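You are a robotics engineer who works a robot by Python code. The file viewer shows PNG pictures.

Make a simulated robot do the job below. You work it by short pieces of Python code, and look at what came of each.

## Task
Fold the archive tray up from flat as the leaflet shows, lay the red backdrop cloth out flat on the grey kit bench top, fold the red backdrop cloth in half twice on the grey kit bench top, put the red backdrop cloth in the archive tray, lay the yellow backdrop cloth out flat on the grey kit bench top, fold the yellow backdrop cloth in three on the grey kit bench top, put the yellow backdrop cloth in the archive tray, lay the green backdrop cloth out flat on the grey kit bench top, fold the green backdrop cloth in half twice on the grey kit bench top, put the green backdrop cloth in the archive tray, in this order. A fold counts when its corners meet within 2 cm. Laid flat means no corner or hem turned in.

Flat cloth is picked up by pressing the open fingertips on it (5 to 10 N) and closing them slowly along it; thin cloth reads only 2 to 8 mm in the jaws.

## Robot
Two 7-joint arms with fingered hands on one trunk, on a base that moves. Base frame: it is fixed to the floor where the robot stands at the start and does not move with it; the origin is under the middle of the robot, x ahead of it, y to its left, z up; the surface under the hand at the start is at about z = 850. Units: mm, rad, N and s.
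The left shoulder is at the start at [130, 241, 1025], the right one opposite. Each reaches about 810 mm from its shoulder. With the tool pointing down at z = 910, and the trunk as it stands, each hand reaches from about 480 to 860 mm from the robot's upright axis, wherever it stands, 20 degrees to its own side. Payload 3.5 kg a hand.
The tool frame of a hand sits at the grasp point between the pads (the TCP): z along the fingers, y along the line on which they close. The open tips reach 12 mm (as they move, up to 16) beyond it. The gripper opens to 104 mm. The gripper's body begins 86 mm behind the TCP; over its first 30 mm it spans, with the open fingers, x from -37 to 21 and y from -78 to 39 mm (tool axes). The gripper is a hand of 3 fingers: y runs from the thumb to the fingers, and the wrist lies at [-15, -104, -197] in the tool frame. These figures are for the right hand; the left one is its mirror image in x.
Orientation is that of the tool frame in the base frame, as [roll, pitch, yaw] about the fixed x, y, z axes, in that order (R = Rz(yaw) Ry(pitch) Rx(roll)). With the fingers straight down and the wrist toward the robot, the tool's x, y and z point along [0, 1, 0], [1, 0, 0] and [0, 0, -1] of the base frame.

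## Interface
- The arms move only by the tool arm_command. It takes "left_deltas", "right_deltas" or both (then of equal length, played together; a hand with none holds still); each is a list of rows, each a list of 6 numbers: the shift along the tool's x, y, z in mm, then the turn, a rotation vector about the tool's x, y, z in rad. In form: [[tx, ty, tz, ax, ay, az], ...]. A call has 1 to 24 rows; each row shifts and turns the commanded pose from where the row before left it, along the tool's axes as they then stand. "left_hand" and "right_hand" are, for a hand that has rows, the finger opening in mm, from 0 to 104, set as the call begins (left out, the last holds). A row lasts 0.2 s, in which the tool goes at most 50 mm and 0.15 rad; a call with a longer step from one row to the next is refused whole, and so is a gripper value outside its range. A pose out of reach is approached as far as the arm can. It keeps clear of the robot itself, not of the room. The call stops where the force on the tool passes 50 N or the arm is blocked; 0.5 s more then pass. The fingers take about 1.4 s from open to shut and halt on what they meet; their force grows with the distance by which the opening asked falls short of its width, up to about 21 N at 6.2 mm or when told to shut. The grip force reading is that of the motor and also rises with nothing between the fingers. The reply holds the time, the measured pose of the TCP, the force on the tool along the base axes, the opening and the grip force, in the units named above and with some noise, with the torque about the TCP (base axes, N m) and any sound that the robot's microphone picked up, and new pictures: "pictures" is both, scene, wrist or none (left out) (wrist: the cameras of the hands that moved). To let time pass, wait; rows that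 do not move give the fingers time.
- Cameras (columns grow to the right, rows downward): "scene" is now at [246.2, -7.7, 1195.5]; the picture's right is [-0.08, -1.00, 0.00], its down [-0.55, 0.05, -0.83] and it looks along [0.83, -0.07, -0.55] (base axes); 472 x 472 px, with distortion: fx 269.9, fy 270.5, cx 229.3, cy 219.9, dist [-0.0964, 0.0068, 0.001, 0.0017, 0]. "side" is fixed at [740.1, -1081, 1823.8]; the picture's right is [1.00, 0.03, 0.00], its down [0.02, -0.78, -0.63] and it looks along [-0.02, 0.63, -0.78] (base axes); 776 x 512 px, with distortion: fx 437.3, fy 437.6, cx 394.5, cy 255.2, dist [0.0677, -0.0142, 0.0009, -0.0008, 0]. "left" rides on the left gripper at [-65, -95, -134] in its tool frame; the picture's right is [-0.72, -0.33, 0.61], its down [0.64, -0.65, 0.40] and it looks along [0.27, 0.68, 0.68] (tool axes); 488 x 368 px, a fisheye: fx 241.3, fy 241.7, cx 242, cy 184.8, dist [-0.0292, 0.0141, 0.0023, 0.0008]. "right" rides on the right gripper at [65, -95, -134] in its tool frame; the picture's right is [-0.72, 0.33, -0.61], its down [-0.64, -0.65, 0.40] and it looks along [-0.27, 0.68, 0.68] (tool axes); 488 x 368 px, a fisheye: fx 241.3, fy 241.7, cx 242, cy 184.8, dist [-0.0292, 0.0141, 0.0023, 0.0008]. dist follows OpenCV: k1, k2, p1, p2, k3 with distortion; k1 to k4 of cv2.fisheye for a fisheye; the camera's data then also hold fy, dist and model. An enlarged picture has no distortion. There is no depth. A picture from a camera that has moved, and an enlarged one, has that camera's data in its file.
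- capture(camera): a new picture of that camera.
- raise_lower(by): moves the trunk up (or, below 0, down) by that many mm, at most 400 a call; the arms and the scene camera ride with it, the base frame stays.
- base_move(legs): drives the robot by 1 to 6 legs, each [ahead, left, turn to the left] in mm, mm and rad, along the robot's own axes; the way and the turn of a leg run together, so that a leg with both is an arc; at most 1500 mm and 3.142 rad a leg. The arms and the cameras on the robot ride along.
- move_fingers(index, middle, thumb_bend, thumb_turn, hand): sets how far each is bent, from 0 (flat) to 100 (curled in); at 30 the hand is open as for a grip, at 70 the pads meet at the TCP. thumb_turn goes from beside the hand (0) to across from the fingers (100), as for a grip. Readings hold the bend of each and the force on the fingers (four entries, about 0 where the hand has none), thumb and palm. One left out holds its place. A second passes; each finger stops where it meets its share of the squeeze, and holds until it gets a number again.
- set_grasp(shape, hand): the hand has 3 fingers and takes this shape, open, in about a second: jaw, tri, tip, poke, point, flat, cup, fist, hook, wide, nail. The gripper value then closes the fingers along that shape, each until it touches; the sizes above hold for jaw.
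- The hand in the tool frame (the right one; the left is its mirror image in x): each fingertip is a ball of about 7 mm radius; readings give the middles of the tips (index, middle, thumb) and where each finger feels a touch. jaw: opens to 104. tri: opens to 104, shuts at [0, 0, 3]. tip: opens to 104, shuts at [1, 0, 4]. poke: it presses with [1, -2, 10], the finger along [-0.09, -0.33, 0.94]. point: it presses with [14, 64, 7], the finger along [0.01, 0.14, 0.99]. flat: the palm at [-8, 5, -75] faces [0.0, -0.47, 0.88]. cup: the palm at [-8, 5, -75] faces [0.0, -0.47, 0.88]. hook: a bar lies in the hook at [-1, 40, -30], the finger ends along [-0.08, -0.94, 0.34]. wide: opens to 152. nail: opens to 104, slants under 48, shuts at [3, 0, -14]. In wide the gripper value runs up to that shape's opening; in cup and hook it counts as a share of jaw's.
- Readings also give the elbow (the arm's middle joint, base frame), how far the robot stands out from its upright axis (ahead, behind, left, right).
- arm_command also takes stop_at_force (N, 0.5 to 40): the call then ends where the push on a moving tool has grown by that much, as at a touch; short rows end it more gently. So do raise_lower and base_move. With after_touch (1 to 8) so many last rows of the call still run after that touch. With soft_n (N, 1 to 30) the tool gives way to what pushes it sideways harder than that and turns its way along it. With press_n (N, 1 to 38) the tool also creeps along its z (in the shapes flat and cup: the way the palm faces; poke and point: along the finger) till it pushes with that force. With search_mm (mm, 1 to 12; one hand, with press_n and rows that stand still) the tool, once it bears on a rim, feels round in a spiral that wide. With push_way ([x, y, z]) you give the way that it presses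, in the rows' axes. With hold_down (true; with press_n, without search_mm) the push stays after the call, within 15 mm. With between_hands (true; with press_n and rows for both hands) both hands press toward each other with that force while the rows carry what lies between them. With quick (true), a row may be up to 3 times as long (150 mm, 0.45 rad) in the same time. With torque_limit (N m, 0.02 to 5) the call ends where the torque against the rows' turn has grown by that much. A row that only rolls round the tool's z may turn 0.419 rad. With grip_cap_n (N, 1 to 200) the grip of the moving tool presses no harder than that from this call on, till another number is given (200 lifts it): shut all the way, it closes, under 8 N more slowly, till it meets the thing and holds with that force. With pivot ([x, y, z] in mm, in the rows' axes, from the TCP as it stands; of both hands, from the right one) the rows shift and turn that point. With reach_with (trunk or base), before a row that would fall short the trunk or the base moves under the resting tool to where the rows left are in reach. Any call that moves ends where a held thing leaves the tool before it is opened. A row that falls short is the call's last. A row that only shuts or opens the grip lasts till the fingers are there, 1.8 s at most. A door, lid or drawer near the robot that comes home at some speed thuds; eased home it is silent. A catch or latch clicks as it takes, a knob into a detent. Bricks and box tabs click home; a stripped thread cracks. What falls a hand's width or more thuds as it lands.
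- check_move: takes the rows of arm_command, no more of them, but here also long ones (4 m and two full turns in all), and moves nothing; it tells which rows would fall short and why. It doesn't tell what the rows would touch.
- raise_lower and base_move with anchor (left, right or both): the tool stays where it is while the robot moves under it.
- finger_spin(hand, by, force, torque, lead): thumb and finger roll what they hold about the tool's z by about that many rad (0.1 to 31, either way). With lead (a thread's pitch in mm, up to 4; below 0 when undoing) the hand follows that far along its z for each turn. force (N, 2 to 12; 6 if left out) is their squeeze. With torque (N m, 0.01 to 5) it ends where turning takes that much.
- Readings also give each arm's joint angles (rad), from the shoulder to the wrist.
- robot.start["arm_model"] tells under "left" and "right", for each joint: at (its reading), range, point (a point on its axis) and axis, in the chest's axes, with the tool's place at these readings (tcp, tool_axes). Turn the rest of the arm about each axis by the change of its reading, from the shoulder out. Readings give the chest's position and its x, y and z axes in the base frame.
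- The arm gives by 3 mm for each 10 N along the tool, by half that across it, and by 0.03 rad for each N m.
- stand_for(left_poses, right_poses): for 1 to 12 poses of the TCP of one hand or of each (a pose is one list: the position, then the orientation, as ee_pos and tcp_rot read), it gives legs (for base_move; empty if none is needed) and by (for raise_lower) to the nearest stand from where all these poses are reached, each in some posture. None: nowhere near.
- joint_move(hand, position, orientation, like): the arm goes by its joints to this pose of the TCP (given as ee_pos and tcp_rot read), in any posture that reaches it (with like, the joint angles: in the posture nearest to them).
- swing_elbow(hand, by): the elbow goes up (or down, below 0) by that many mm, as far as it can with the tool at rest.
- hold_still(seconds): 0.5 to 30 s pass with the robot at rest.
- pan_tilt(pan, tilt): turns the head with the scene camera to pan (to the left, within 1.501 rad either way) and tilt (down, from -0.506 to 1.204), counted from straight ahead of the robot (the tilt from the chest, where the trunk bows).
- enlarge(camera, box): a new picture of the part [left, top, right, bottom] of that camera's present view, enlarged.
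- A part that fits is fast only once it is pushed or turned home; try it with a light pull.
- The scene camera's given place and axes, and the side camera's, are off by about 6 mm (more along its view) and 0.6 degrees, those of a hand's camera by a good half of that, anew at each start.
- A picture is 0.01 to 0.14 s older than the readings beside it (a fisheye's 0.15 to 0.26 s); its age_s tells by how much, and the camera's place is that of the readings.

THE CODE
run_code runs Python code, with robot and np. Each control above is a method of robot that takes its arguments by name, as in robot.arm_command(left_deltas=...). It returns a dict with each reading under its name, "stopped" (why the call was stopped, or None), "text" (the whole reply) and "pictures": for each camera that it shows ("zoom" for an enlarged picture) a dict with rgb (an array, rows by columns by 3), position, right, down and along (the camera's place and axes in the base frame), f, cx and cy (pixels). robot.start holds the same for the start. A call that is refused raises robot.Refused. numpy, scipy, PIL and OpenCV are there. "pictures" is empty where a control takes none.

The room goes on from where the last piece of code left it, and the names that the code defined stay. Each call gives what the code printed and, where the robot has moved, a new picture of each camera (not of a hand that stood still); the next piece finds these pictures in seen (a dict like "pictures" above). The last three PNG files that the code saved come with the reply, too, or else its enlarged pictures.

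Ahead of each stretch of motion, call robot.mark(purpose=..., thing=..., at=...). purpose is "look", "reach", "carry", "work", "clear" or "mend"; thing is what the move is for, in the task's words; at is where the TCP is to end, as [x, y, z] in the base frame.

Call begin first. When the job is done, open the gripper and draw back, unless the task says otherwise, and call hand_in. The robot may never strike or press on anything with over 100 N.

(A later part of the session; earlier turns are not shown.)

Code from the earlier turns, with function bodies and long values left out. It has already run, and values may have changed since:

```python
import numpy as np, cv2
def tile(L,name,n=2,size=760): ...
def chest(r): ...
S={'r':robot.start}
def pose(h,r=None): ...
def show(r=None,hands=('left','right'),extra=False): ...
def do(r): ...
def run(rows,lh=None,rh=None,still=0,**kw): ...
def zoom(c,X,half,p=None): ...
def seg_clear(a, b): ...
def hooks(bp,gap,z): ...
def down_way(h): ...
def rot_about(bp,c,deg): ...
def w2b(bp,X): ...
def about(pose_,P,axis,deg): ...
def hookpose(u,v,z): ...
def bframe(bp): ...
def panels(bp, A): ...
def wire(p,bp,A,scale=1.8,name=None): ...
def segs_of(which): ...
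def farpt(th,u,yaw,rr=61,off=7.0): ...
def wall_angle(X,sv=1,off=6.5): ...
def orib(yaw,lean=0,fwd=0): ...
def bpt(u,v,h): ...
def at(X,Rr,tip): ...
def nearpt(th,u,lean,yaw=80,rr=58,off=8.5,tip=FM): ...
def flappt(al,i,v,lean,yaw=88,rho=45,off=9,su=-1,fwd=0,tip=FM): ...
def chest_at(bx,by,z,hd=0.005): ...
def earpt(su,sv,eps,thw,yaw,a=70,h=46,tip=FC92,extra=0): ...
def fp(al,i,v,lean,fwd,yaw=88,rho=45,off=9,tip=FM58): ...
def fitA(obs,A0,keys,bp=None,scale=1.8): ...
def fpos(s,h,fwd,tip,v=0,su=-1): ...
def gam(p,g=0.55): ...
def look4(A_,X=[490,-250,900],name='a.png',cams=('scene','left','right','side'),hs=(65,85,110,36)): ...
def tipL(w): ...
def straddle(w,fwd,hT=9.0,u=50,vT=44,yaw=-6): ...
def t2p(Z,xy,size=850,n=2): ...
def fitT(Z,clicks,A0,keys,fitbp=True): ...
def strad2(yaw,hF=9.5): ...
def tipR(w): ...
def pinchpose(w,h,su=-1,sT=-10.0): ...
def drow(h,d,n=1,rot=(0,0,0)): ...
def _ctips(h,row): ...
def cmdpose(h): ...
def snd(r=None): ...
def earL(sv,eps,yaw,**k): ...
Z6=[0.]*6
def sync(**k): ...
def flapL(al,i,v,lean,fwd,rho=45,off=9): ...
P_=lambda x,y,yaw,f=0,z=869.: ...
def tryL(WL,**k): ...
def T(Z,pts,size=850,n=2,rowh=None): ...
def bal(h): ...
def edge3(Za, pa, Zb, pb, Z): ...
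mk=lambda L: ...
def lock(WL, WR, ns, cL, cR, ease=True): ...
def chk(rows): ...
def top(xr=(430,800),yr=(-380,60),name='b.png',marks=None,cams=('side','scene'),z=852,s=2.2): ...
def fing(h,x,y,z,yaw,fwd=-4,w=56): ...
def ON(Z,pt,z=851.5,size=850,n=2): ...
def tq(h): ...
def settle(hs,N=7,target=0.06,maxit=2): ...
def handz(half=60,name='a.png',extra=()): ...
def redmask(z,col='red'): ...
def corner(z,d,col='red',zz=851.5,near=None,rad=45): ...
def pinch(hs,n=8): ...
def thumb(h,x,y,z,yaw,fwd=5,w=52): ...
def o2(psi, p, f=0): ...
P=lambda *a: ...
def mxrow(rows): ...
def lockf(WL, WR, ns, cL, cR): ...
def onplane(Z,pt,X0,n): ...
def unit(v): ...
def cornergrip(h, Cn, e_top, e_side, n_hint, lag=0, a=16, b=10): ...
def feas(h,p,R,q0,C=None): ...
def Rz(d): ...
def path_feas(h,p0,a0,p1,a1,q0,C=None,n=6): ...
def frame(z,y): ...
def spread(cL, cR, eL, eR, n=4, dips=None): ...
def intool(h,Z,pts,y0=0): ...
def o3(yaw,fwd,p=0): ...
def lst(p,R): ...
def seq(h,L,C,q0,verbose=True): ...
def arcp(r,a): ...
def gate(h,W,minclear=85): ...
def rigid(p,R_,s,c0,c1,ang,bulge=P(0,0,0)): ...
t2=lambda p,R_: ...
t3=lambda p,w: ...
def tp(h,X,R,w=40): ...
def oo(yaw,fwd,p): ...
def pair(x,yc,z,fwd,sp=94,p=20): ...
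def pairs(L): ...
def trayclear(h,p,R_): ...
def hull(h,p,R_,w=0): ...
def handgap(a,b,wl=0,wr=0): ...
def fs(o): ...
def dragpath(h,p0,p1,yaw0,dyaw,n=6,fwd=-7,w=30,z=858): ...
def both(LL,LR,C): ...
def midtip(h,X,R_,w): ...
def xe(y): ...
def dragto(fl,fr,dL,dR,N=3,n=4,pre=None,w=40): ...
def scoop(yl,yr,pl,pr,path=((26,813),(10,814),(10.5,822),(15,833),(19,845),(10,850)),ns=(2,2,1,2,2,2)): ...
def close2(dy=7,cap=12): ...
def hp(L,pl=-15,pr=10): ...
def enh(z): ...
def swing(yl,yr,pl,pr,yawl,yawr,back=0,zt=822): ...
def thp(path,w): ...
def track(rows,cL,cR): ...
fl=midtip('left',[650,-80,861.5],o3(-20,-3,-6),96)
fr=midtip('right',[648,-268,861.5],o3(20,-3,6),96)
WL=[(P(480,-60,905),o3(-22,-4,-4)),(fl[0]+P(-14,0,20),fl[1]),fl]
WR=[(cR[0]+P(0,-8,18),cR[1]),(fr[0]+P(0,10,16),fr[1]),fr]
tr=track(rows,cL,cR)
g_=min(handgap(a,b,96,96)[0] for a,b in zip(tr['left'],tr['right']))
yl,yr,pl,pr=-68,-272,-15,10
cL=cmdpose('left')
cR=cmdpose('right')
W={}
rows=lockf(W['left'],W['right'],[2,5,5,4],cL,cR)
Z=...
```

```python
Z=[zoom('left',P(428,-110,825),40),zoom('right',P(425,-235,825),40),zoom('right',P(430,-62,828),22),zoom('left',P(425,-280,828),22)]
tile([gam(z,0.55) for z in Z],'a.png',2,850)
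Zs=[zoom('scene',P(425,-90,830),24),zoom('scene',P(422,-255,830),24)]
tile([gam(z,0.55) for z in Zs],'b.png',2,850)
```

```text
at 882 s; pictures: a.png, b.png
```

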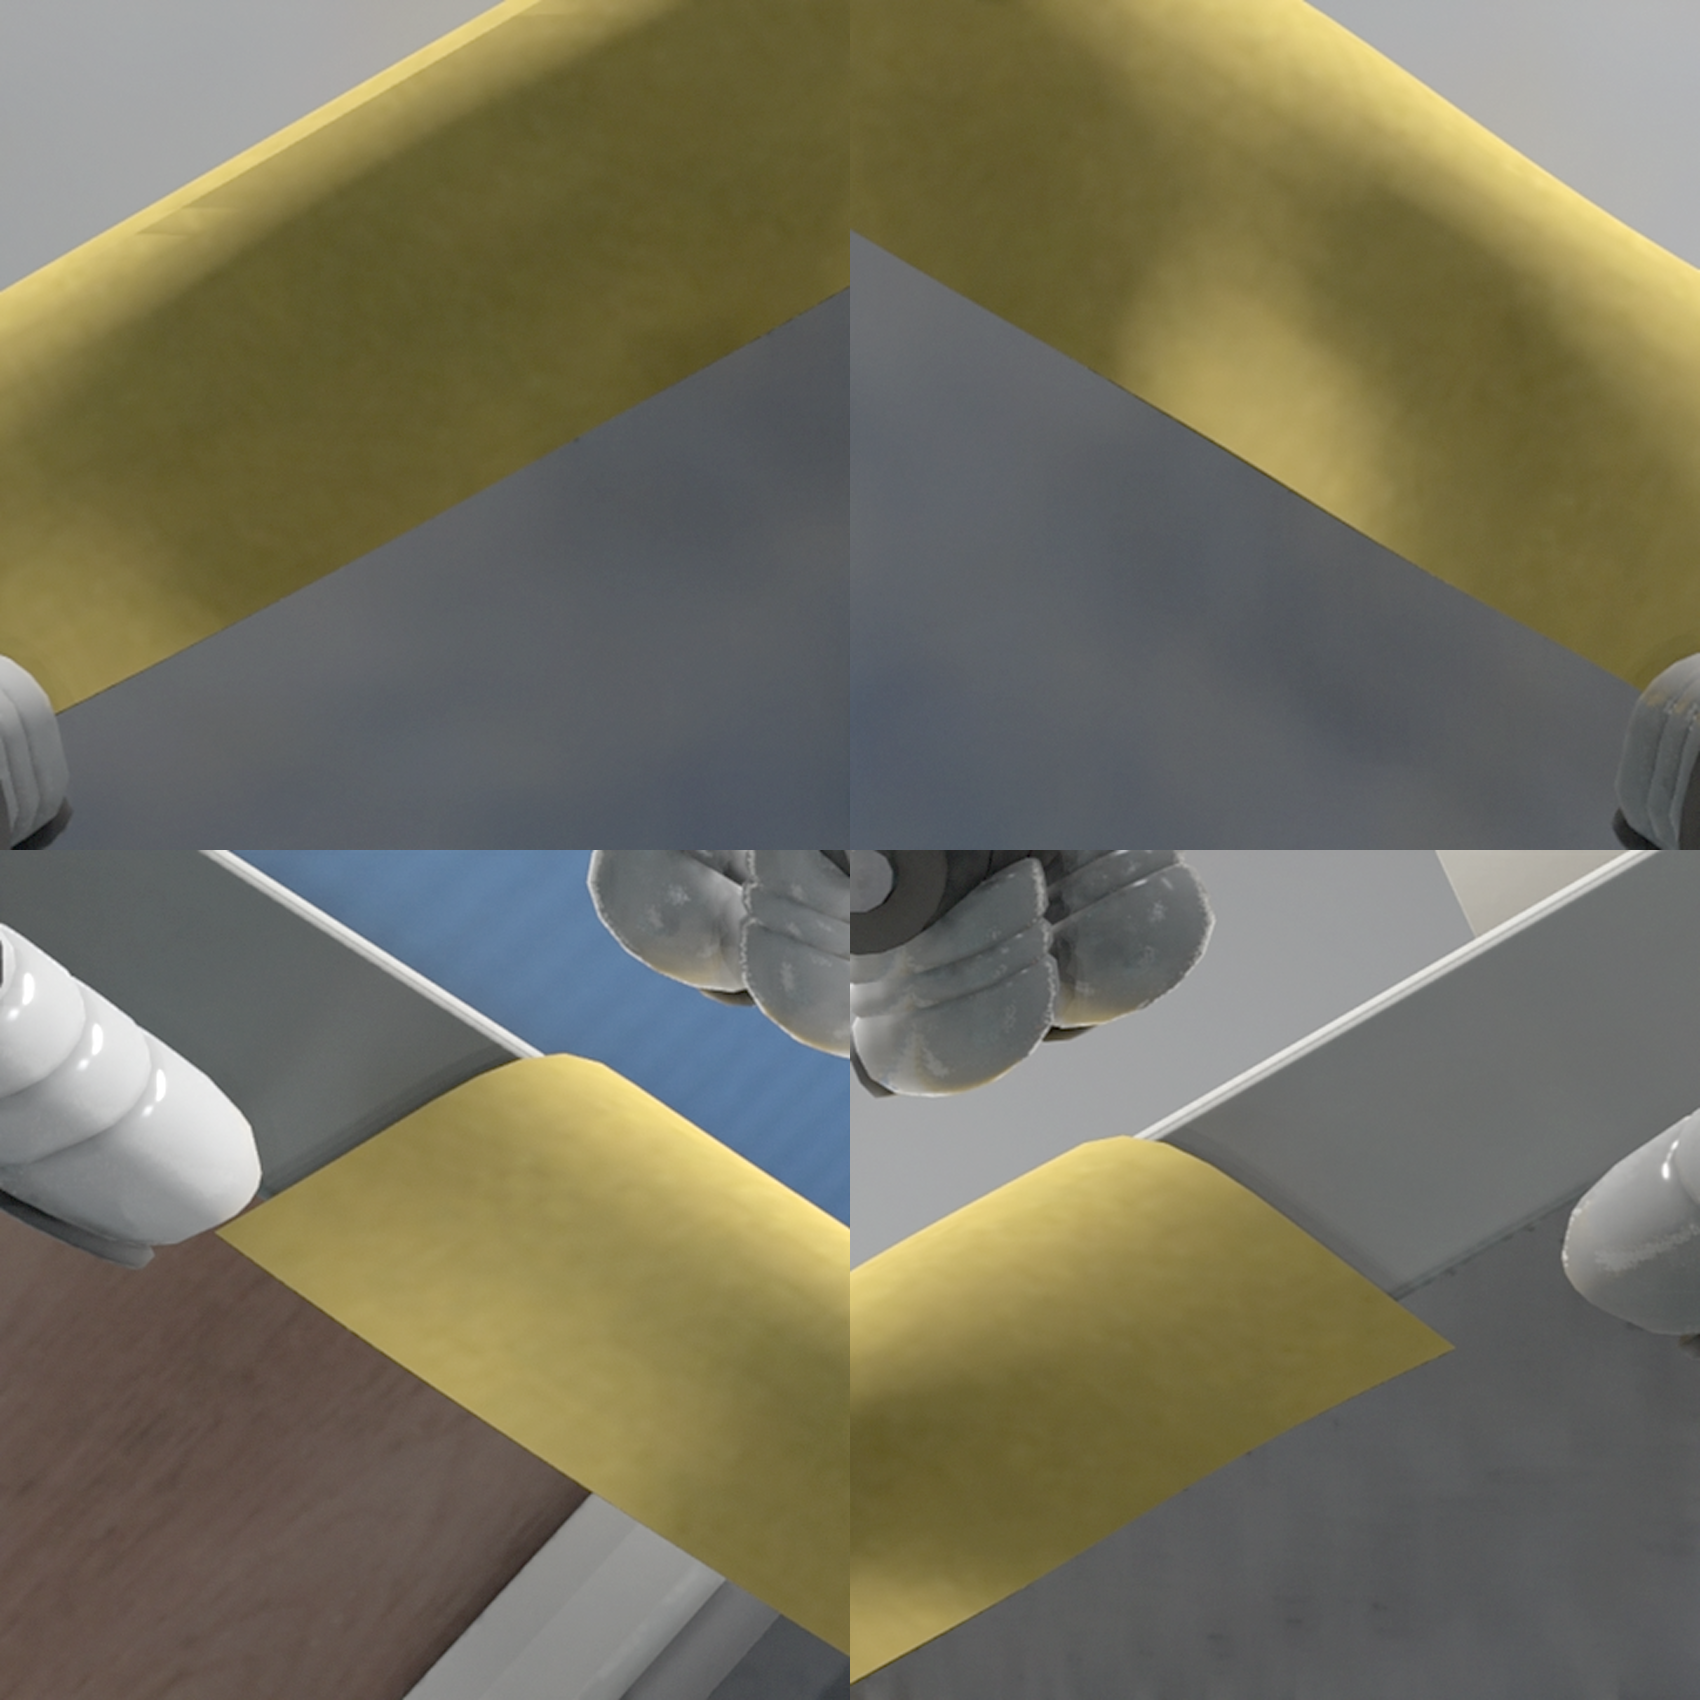

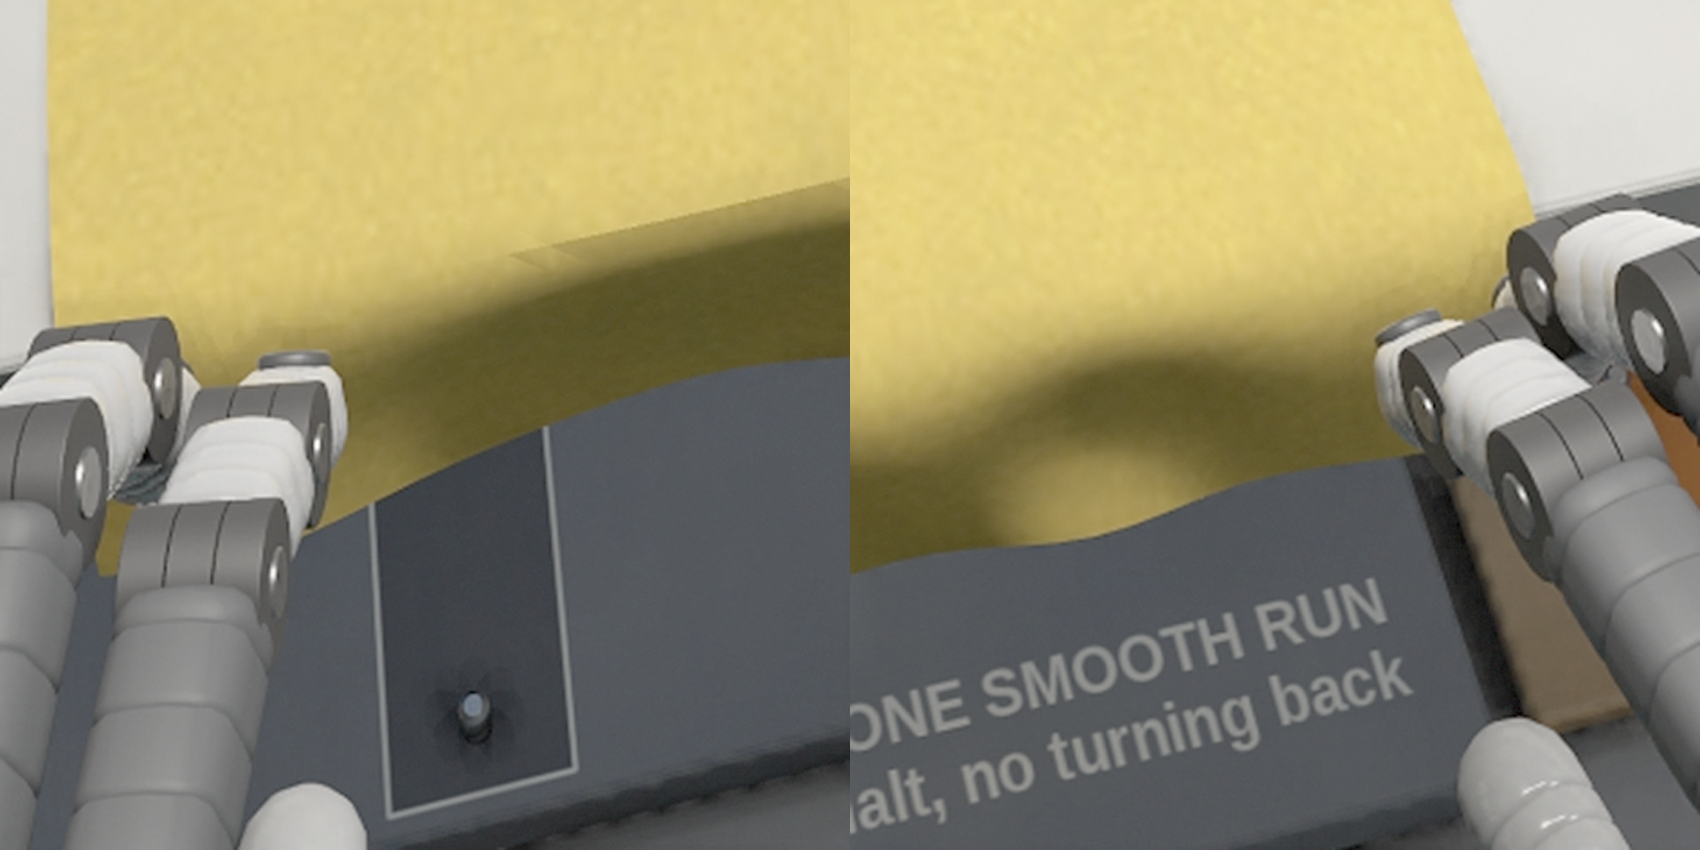

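```python
cL=cmdpose('left');cR=cmdpose('right')
WL,WR=thp([(36,809),(14,808.5),(-4,810.5),(-3,815)],58)
rows=lockf(WL,WR,[3,2,2,1],cL,cR)
assert chk(rows) and gate('right',WR)
run(rows,lh=58,rh=58,stop_at_force=6);show(S['r'])
if not S['r']['stopped']:
    cL=cmdpose('left');cR=cmdpose('right')
    WL,WR=thp([(4,816),(8.5,819.5),(11,825),(15,834),(19,845),(14,852)],58)
    rows=lockf(WL,WR,[2,1,1,2,2,2],cL,cR)
    assert chk(rows)
    run(rows,stop_at_force=6);show(S['r'])
Z=[zoom('side',P(425,-285,855),18),zoom('side',P(430,-62,855),18),zoom('left',P(420,-272,855),30),zoom('right',P(425,-68,855),30)]
tile([gam(z,0.7) for z in Z],'a.png',2,850)
```

```text
8 rows [(np.float64(11.5), np.float64(0.0)), (np.float64(11.5), np.float64(0.0))] every row is in reach
left fingertips at the last pose, as now bent (base frame): [[472.0, -75.0, 869.0], [475.0, -58.0, 868.0], [443.0, -69.0, 822.0]]
right fingertips at the last pose, as now bent (base frame): [[465.0, -266.0, 869.0], [468.0, -283.0, 868.0], [437.0, -272.0, 822.0]]
right [(0.0, 0.0, 0.68, 7.0, 207.0), (0.0, 0.0, 0.67, 7.0, 202.0), (0.0, 0.0, 0.68, 7.0, 198.0), (0.0, 0.0, 0.7, 7.0, 198.0)]
t 885.1 stopped: None base [24.1, -99.0, 0.003]
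  left [454.8 -66.9 845.8] z [ 0.8 -0.3 -0.5] y [ 0.5 -0.   0.9] F [-1.6, 0.2, -1.5] w 59.2 g 0.0 ff [0.0, 0.0, 0.1, 0.0, 0.0, 0.1]
  right [ 449.1 -272.9  847.9] z [ 0.8  0.2 -0.5] y [ 0.5 -0.   0.9] F [0.5, 0.2, -1.2] w 58.1 g 0.0 ff [0.0, 0.1, 0.0, 0.1, 1.1, 0.0]
   right_touch : [None, None, [0.3, -32.7, -4.0]]
   left joints allow a turn about the tool's z of : [5.236, -2.094]
   right joints allow a turn about the tool's z of : [1.745, -4.887]
   stops so far : 1, the hardest at 67 N
10 rows [(np.float64(6.2), np.float64(0.0)), (np.float64(6.2), np.float64(0.0))] every row is in reach
left fingertips at the last pose, as now bent (base frame): [[459.0, -75.0, 914.0], [462.0, -58.0, 912.0], [420.0, -69.0, 850.0]]
right fingertips at the last pose, as now bent (base frame): [[453.0, -266.0, 914.0], [456.0, -283.0, 912.0], [415.0, -272.0, 850.0]]
t 888.3 stopped: None base [24.1, -99.0, 0.003]
  left [437.7 -66.9 883. ] z [ 0.8 -0.3 -0.5] y [ 0.5 -0.   0.9] F [1.0, 0.4, -0.9] w 58.7 g 0.1 ff [0.0, 0.0, 0.0, 0.0, 0.1, 0.0]
  right [ 433.5 -271.8  884.9] z [ 0.8  0.2 -0.5] y [ 0.5 -0.   0.9] F [-0.6, 0.6, -0.9] w 58.1 g 0.0 ff [0.1, 0.0, 0.0, 0.1, 0.0, 0.0]
   left joints allow a turn about the tool's z of : [5.061, -2.094]
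   right joints allow a turn about the tool's z of : [1.571, -4.712]
   stops so far : 1, the hardest at 67 N
at 889 s; pictures: scene, right, left, side, a.png
```

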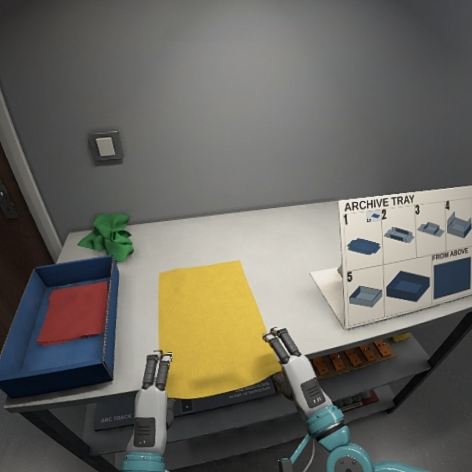

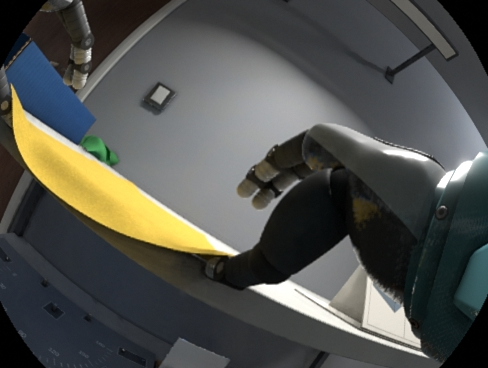

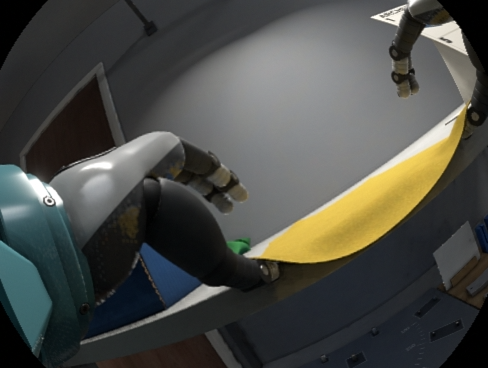

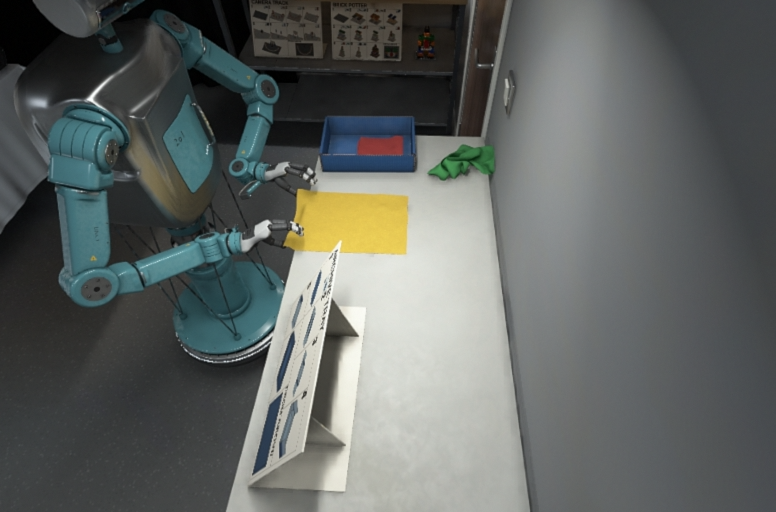

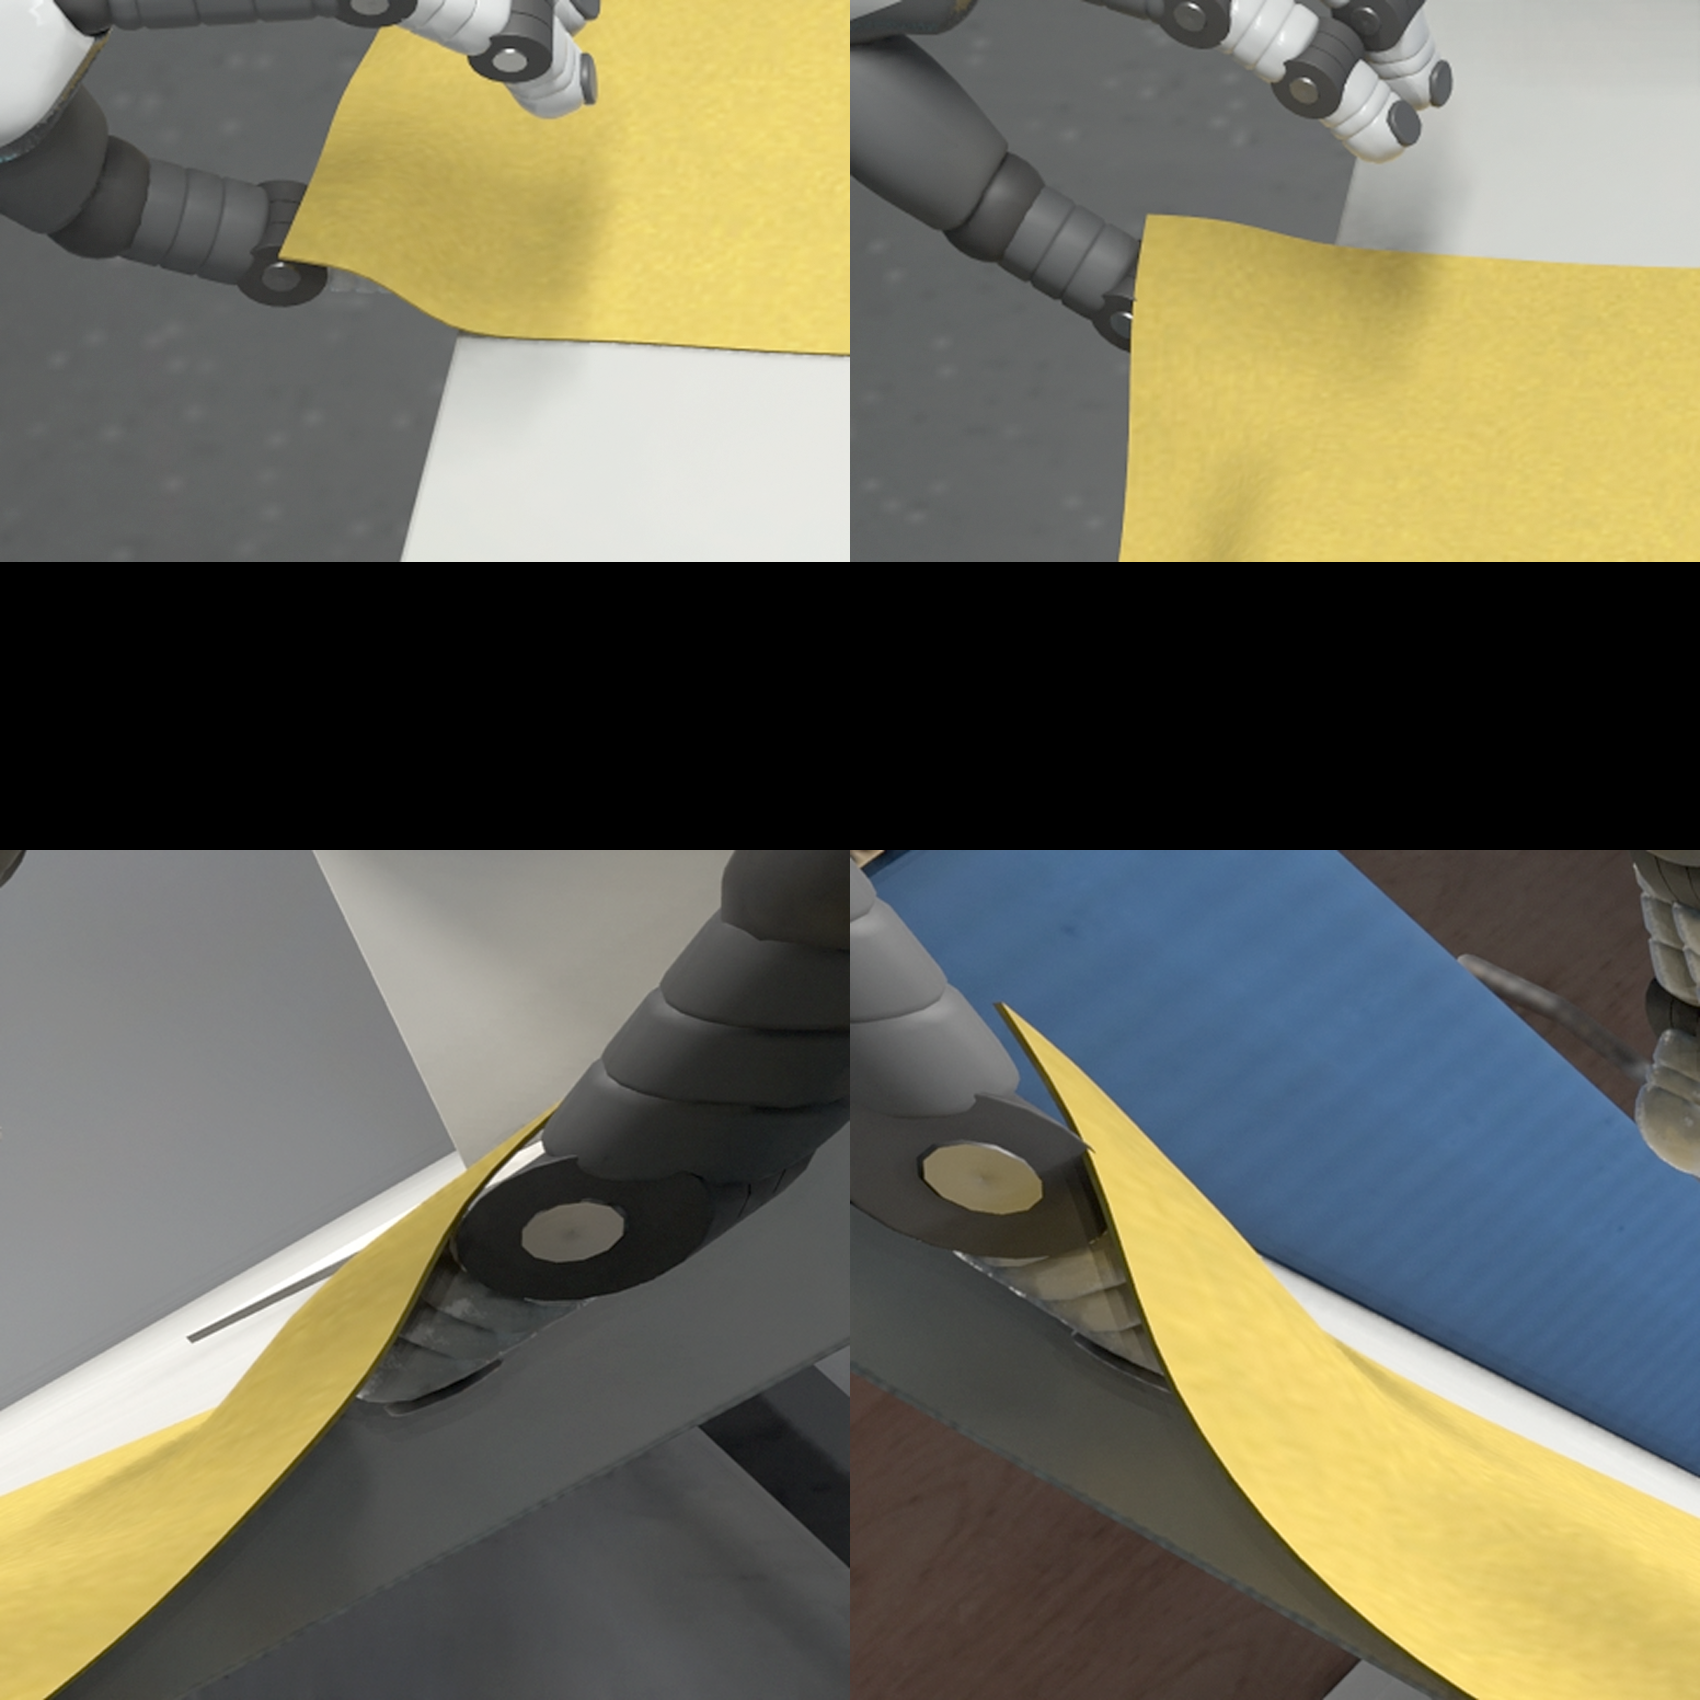

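```python
rr=[[0,-4,0,0,0,0],[0,-5,0,0,0,0],[0,-5,0,0,0,0],[0,-4,0,0,0,0]]+[Z6]*6
do(robot.arm_command(left_deltas=rr,right_deltas=rr,left_hand=0,right_hand=0,grip_cap_n=12));show(S['r'])
pl_,pr_=pose('left')[0],pose('right')[0]
Z=[zoom('side',pr_,16),zoom('left',pr_,30),zoom('side',pl_,16),zoom('right',pl_,30)]
tile([gam(z,0.6) for z in Z],'a.png',2,850)
ZZ=top((370,790),(-340,-20),s=2.0)
```

```text
t 891.0 stopped: None base [24.1, -99.0, 0.003]
  left [428.6 -66.9 869.9] z [ 0.8 -0.3 -0.5] y [ 0.5 -0.   0.9] F [-0.7, 0.3, 0.6] w 0.0 g 11.2 ff [0.0, 0.0, 0.1, 0.0, 0.0, 0.0]
  right [ 423.8 -271.7  868.7] z [ 0.8  0.2 -0.5] y [ 0.5 -0.   0.9] F [-0.2, 0.2, -0.7] w 0.0 g 0.1 ff [0.1, 0.0, 0.1, 0.1, 0.1, 0.0]
   left_mean force : [-0.12, 0.22, 0.1]
   right_mean force : [0.01, 0.1, 0.04]
   left joints allow a turn about the tool's z of : [5.061, -2.094]
   right joints allow a turn about the tool's z of : [1.745, -4.712]
   stops so far : 1, the hardest at 67 N
at 892 s; pictures: scene, right, left, side, a.png, b.png
```

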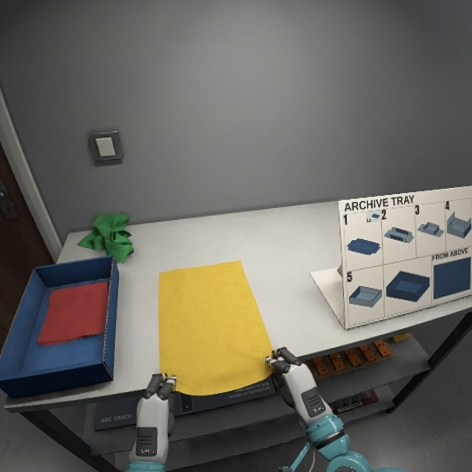

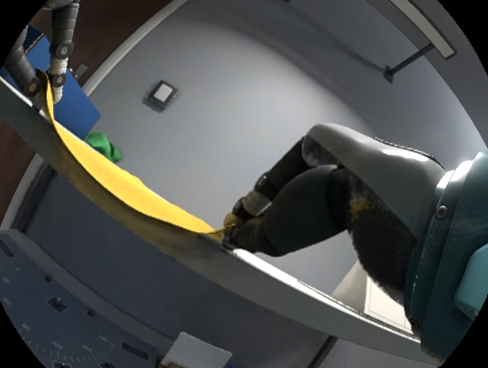

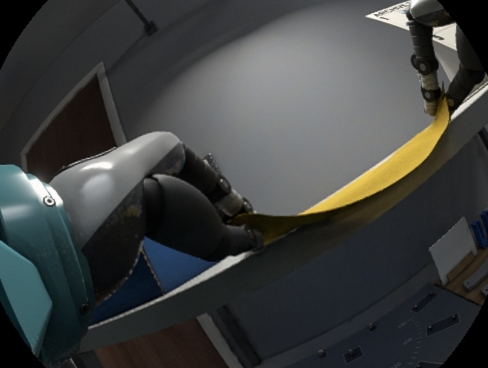

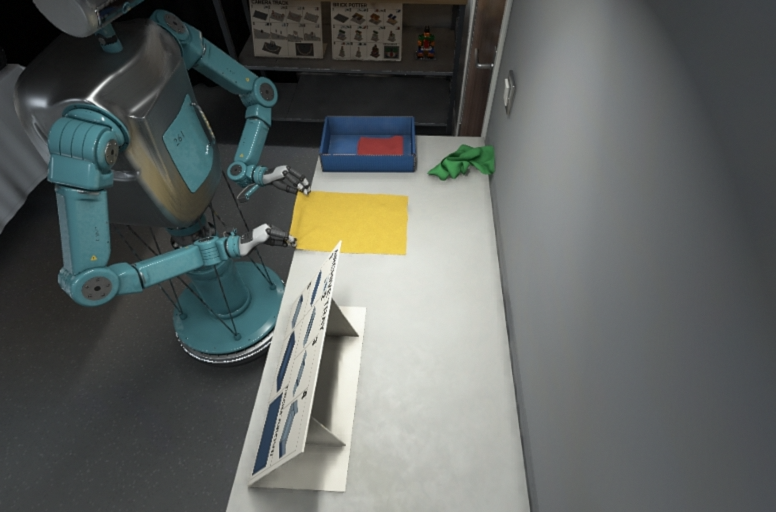

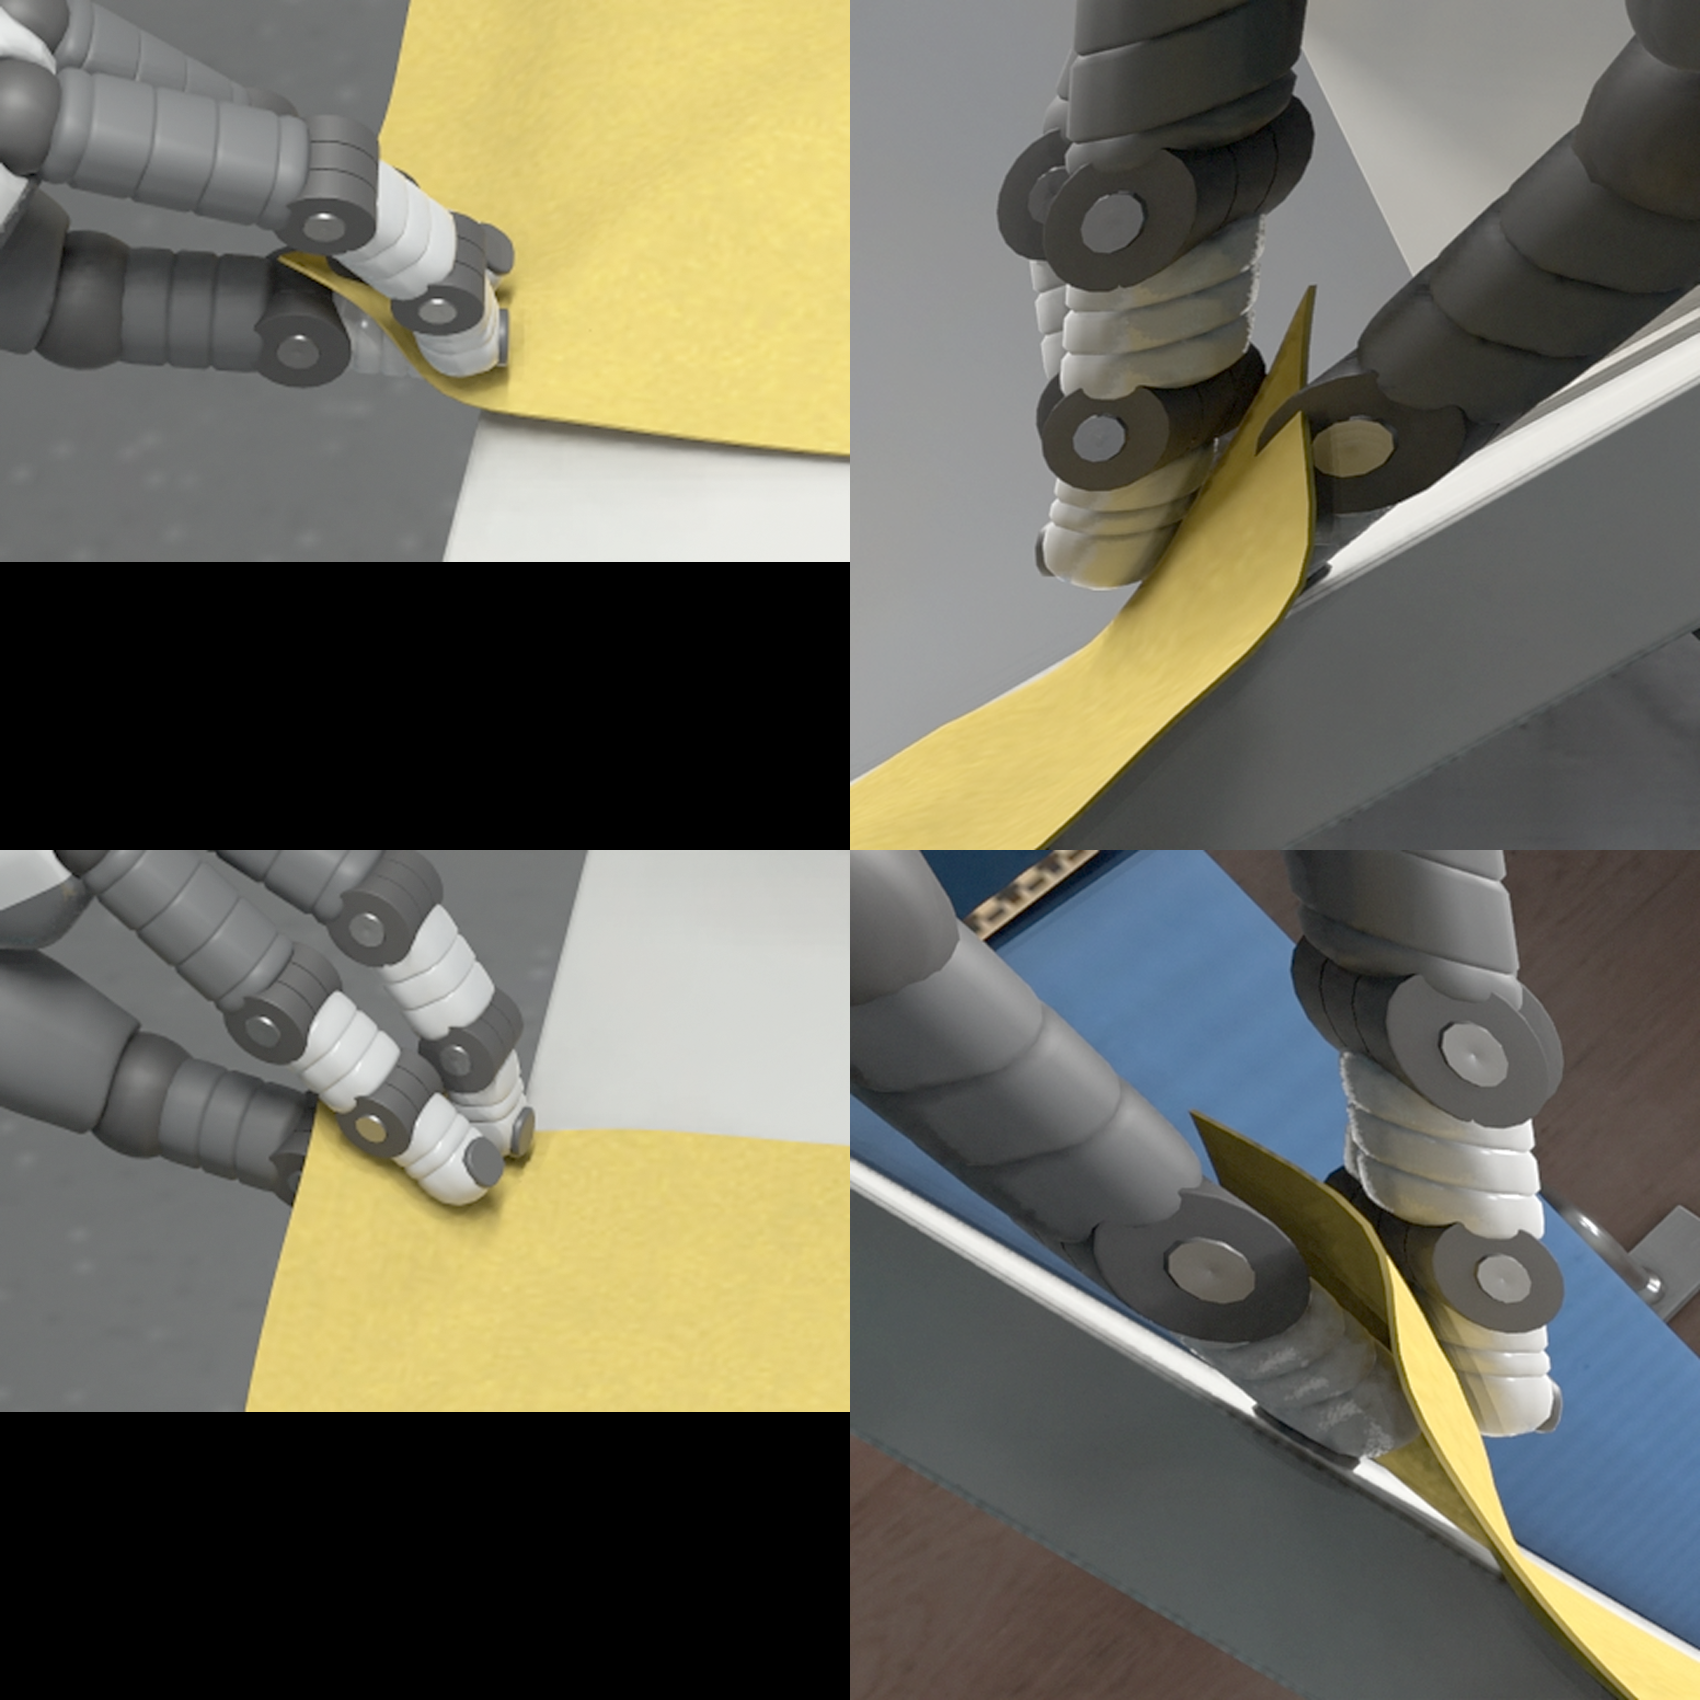

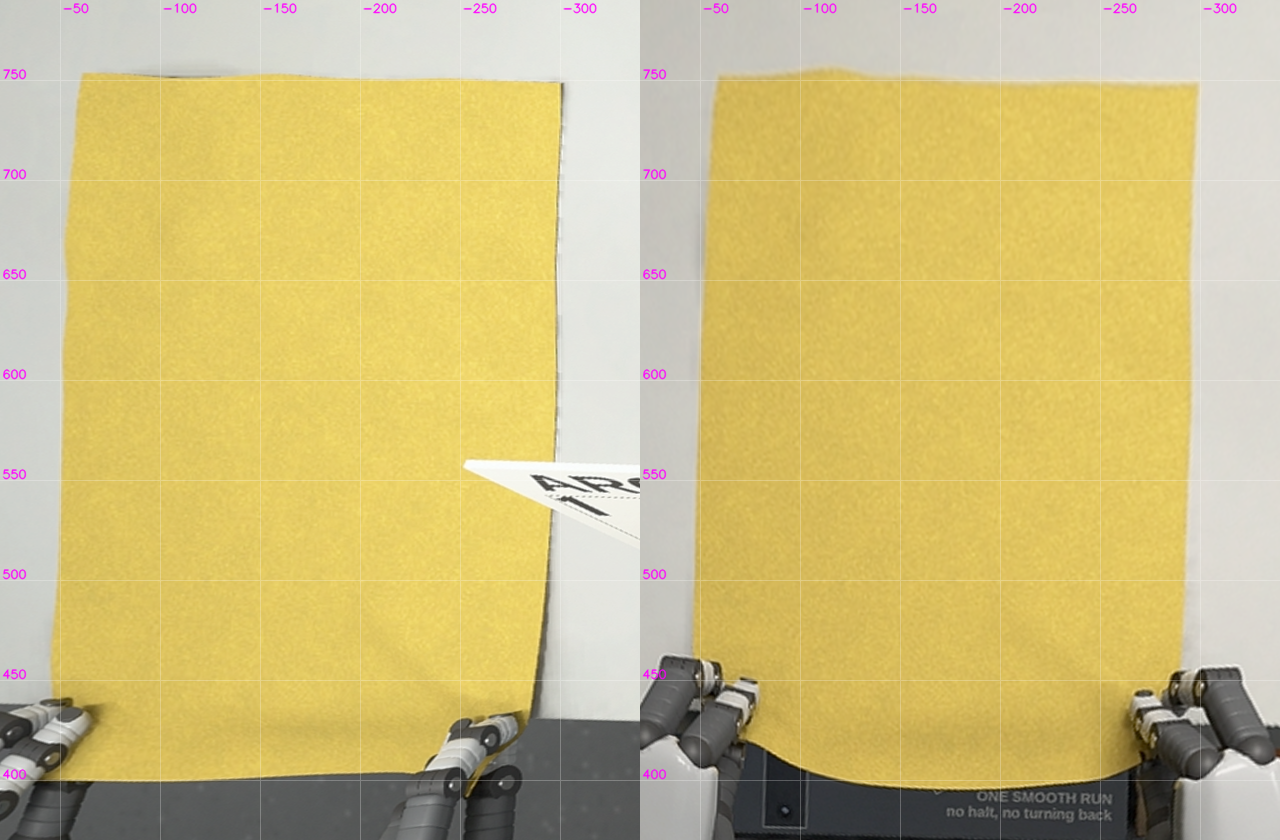

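```python
print(S['r']['right_fingertips'],S['r']['left_fingertips'])
do(robot.arm_command(right_deltas=[Z6]*3,right_hand=0,grip_cap_n=12));show(S['r'])
print(S['r']['right_fingertips'])
pl_,pr_=pose('left')[0],pose('right')[0]
Z=[zoom('side',pr_,16),zoom('left',pr_,30),zoom('right',pr_,50),zoom('left',pl_,50)]
tile([gam(z,0.6) for z in Z],'a.png',2,850)
```

```text
[[6.4, 3.7, 3.6], [-10.5, 6.2, 4.2], [-0.6, -9.8, 3.9]] [[-6.8, 3.6, 3.0], [10.5, 2.1, 4.7], [0.4, -9.6, 4.3]]
t 893.1 stopped: None base [24.1, -99.0, 0.003]
  left [428.6 -66.9 869.9] z [ 0.8 -0.3 -0.5] y [ 0.5 -0.   0.9] F [-0.1, -0.2, 0.4] w 0.0 g 12.4 ff [0.1, 0.1, 0.0, 0.0, 0.0, 0.0]
  right [ 423.9 -271.7  868.7] z [ 0.8  0.2 -0.5] y [ 0.5 -0.   0.9] F [0.0, 1.0, 0.1] w 0.0 g 11.5 ff [0.1, 0.0, 0.0, 0.0, 0.1, 0.0]
   left_mean force : [-0.41, -0.45, 0.04]
   right_mean force : [0.23, 0.2, -0.1]
   right joints allow a turn about the tool's z of : [1.745, -4.712]
   stops so far : 1, the hardest at 67 N
[[3.9, 2.1, 4.1], [-11.6, 1.4, 4.1], [-1.0, -8.9, 4.7]]
at 893 s; pictures: scene, side, a.png
```

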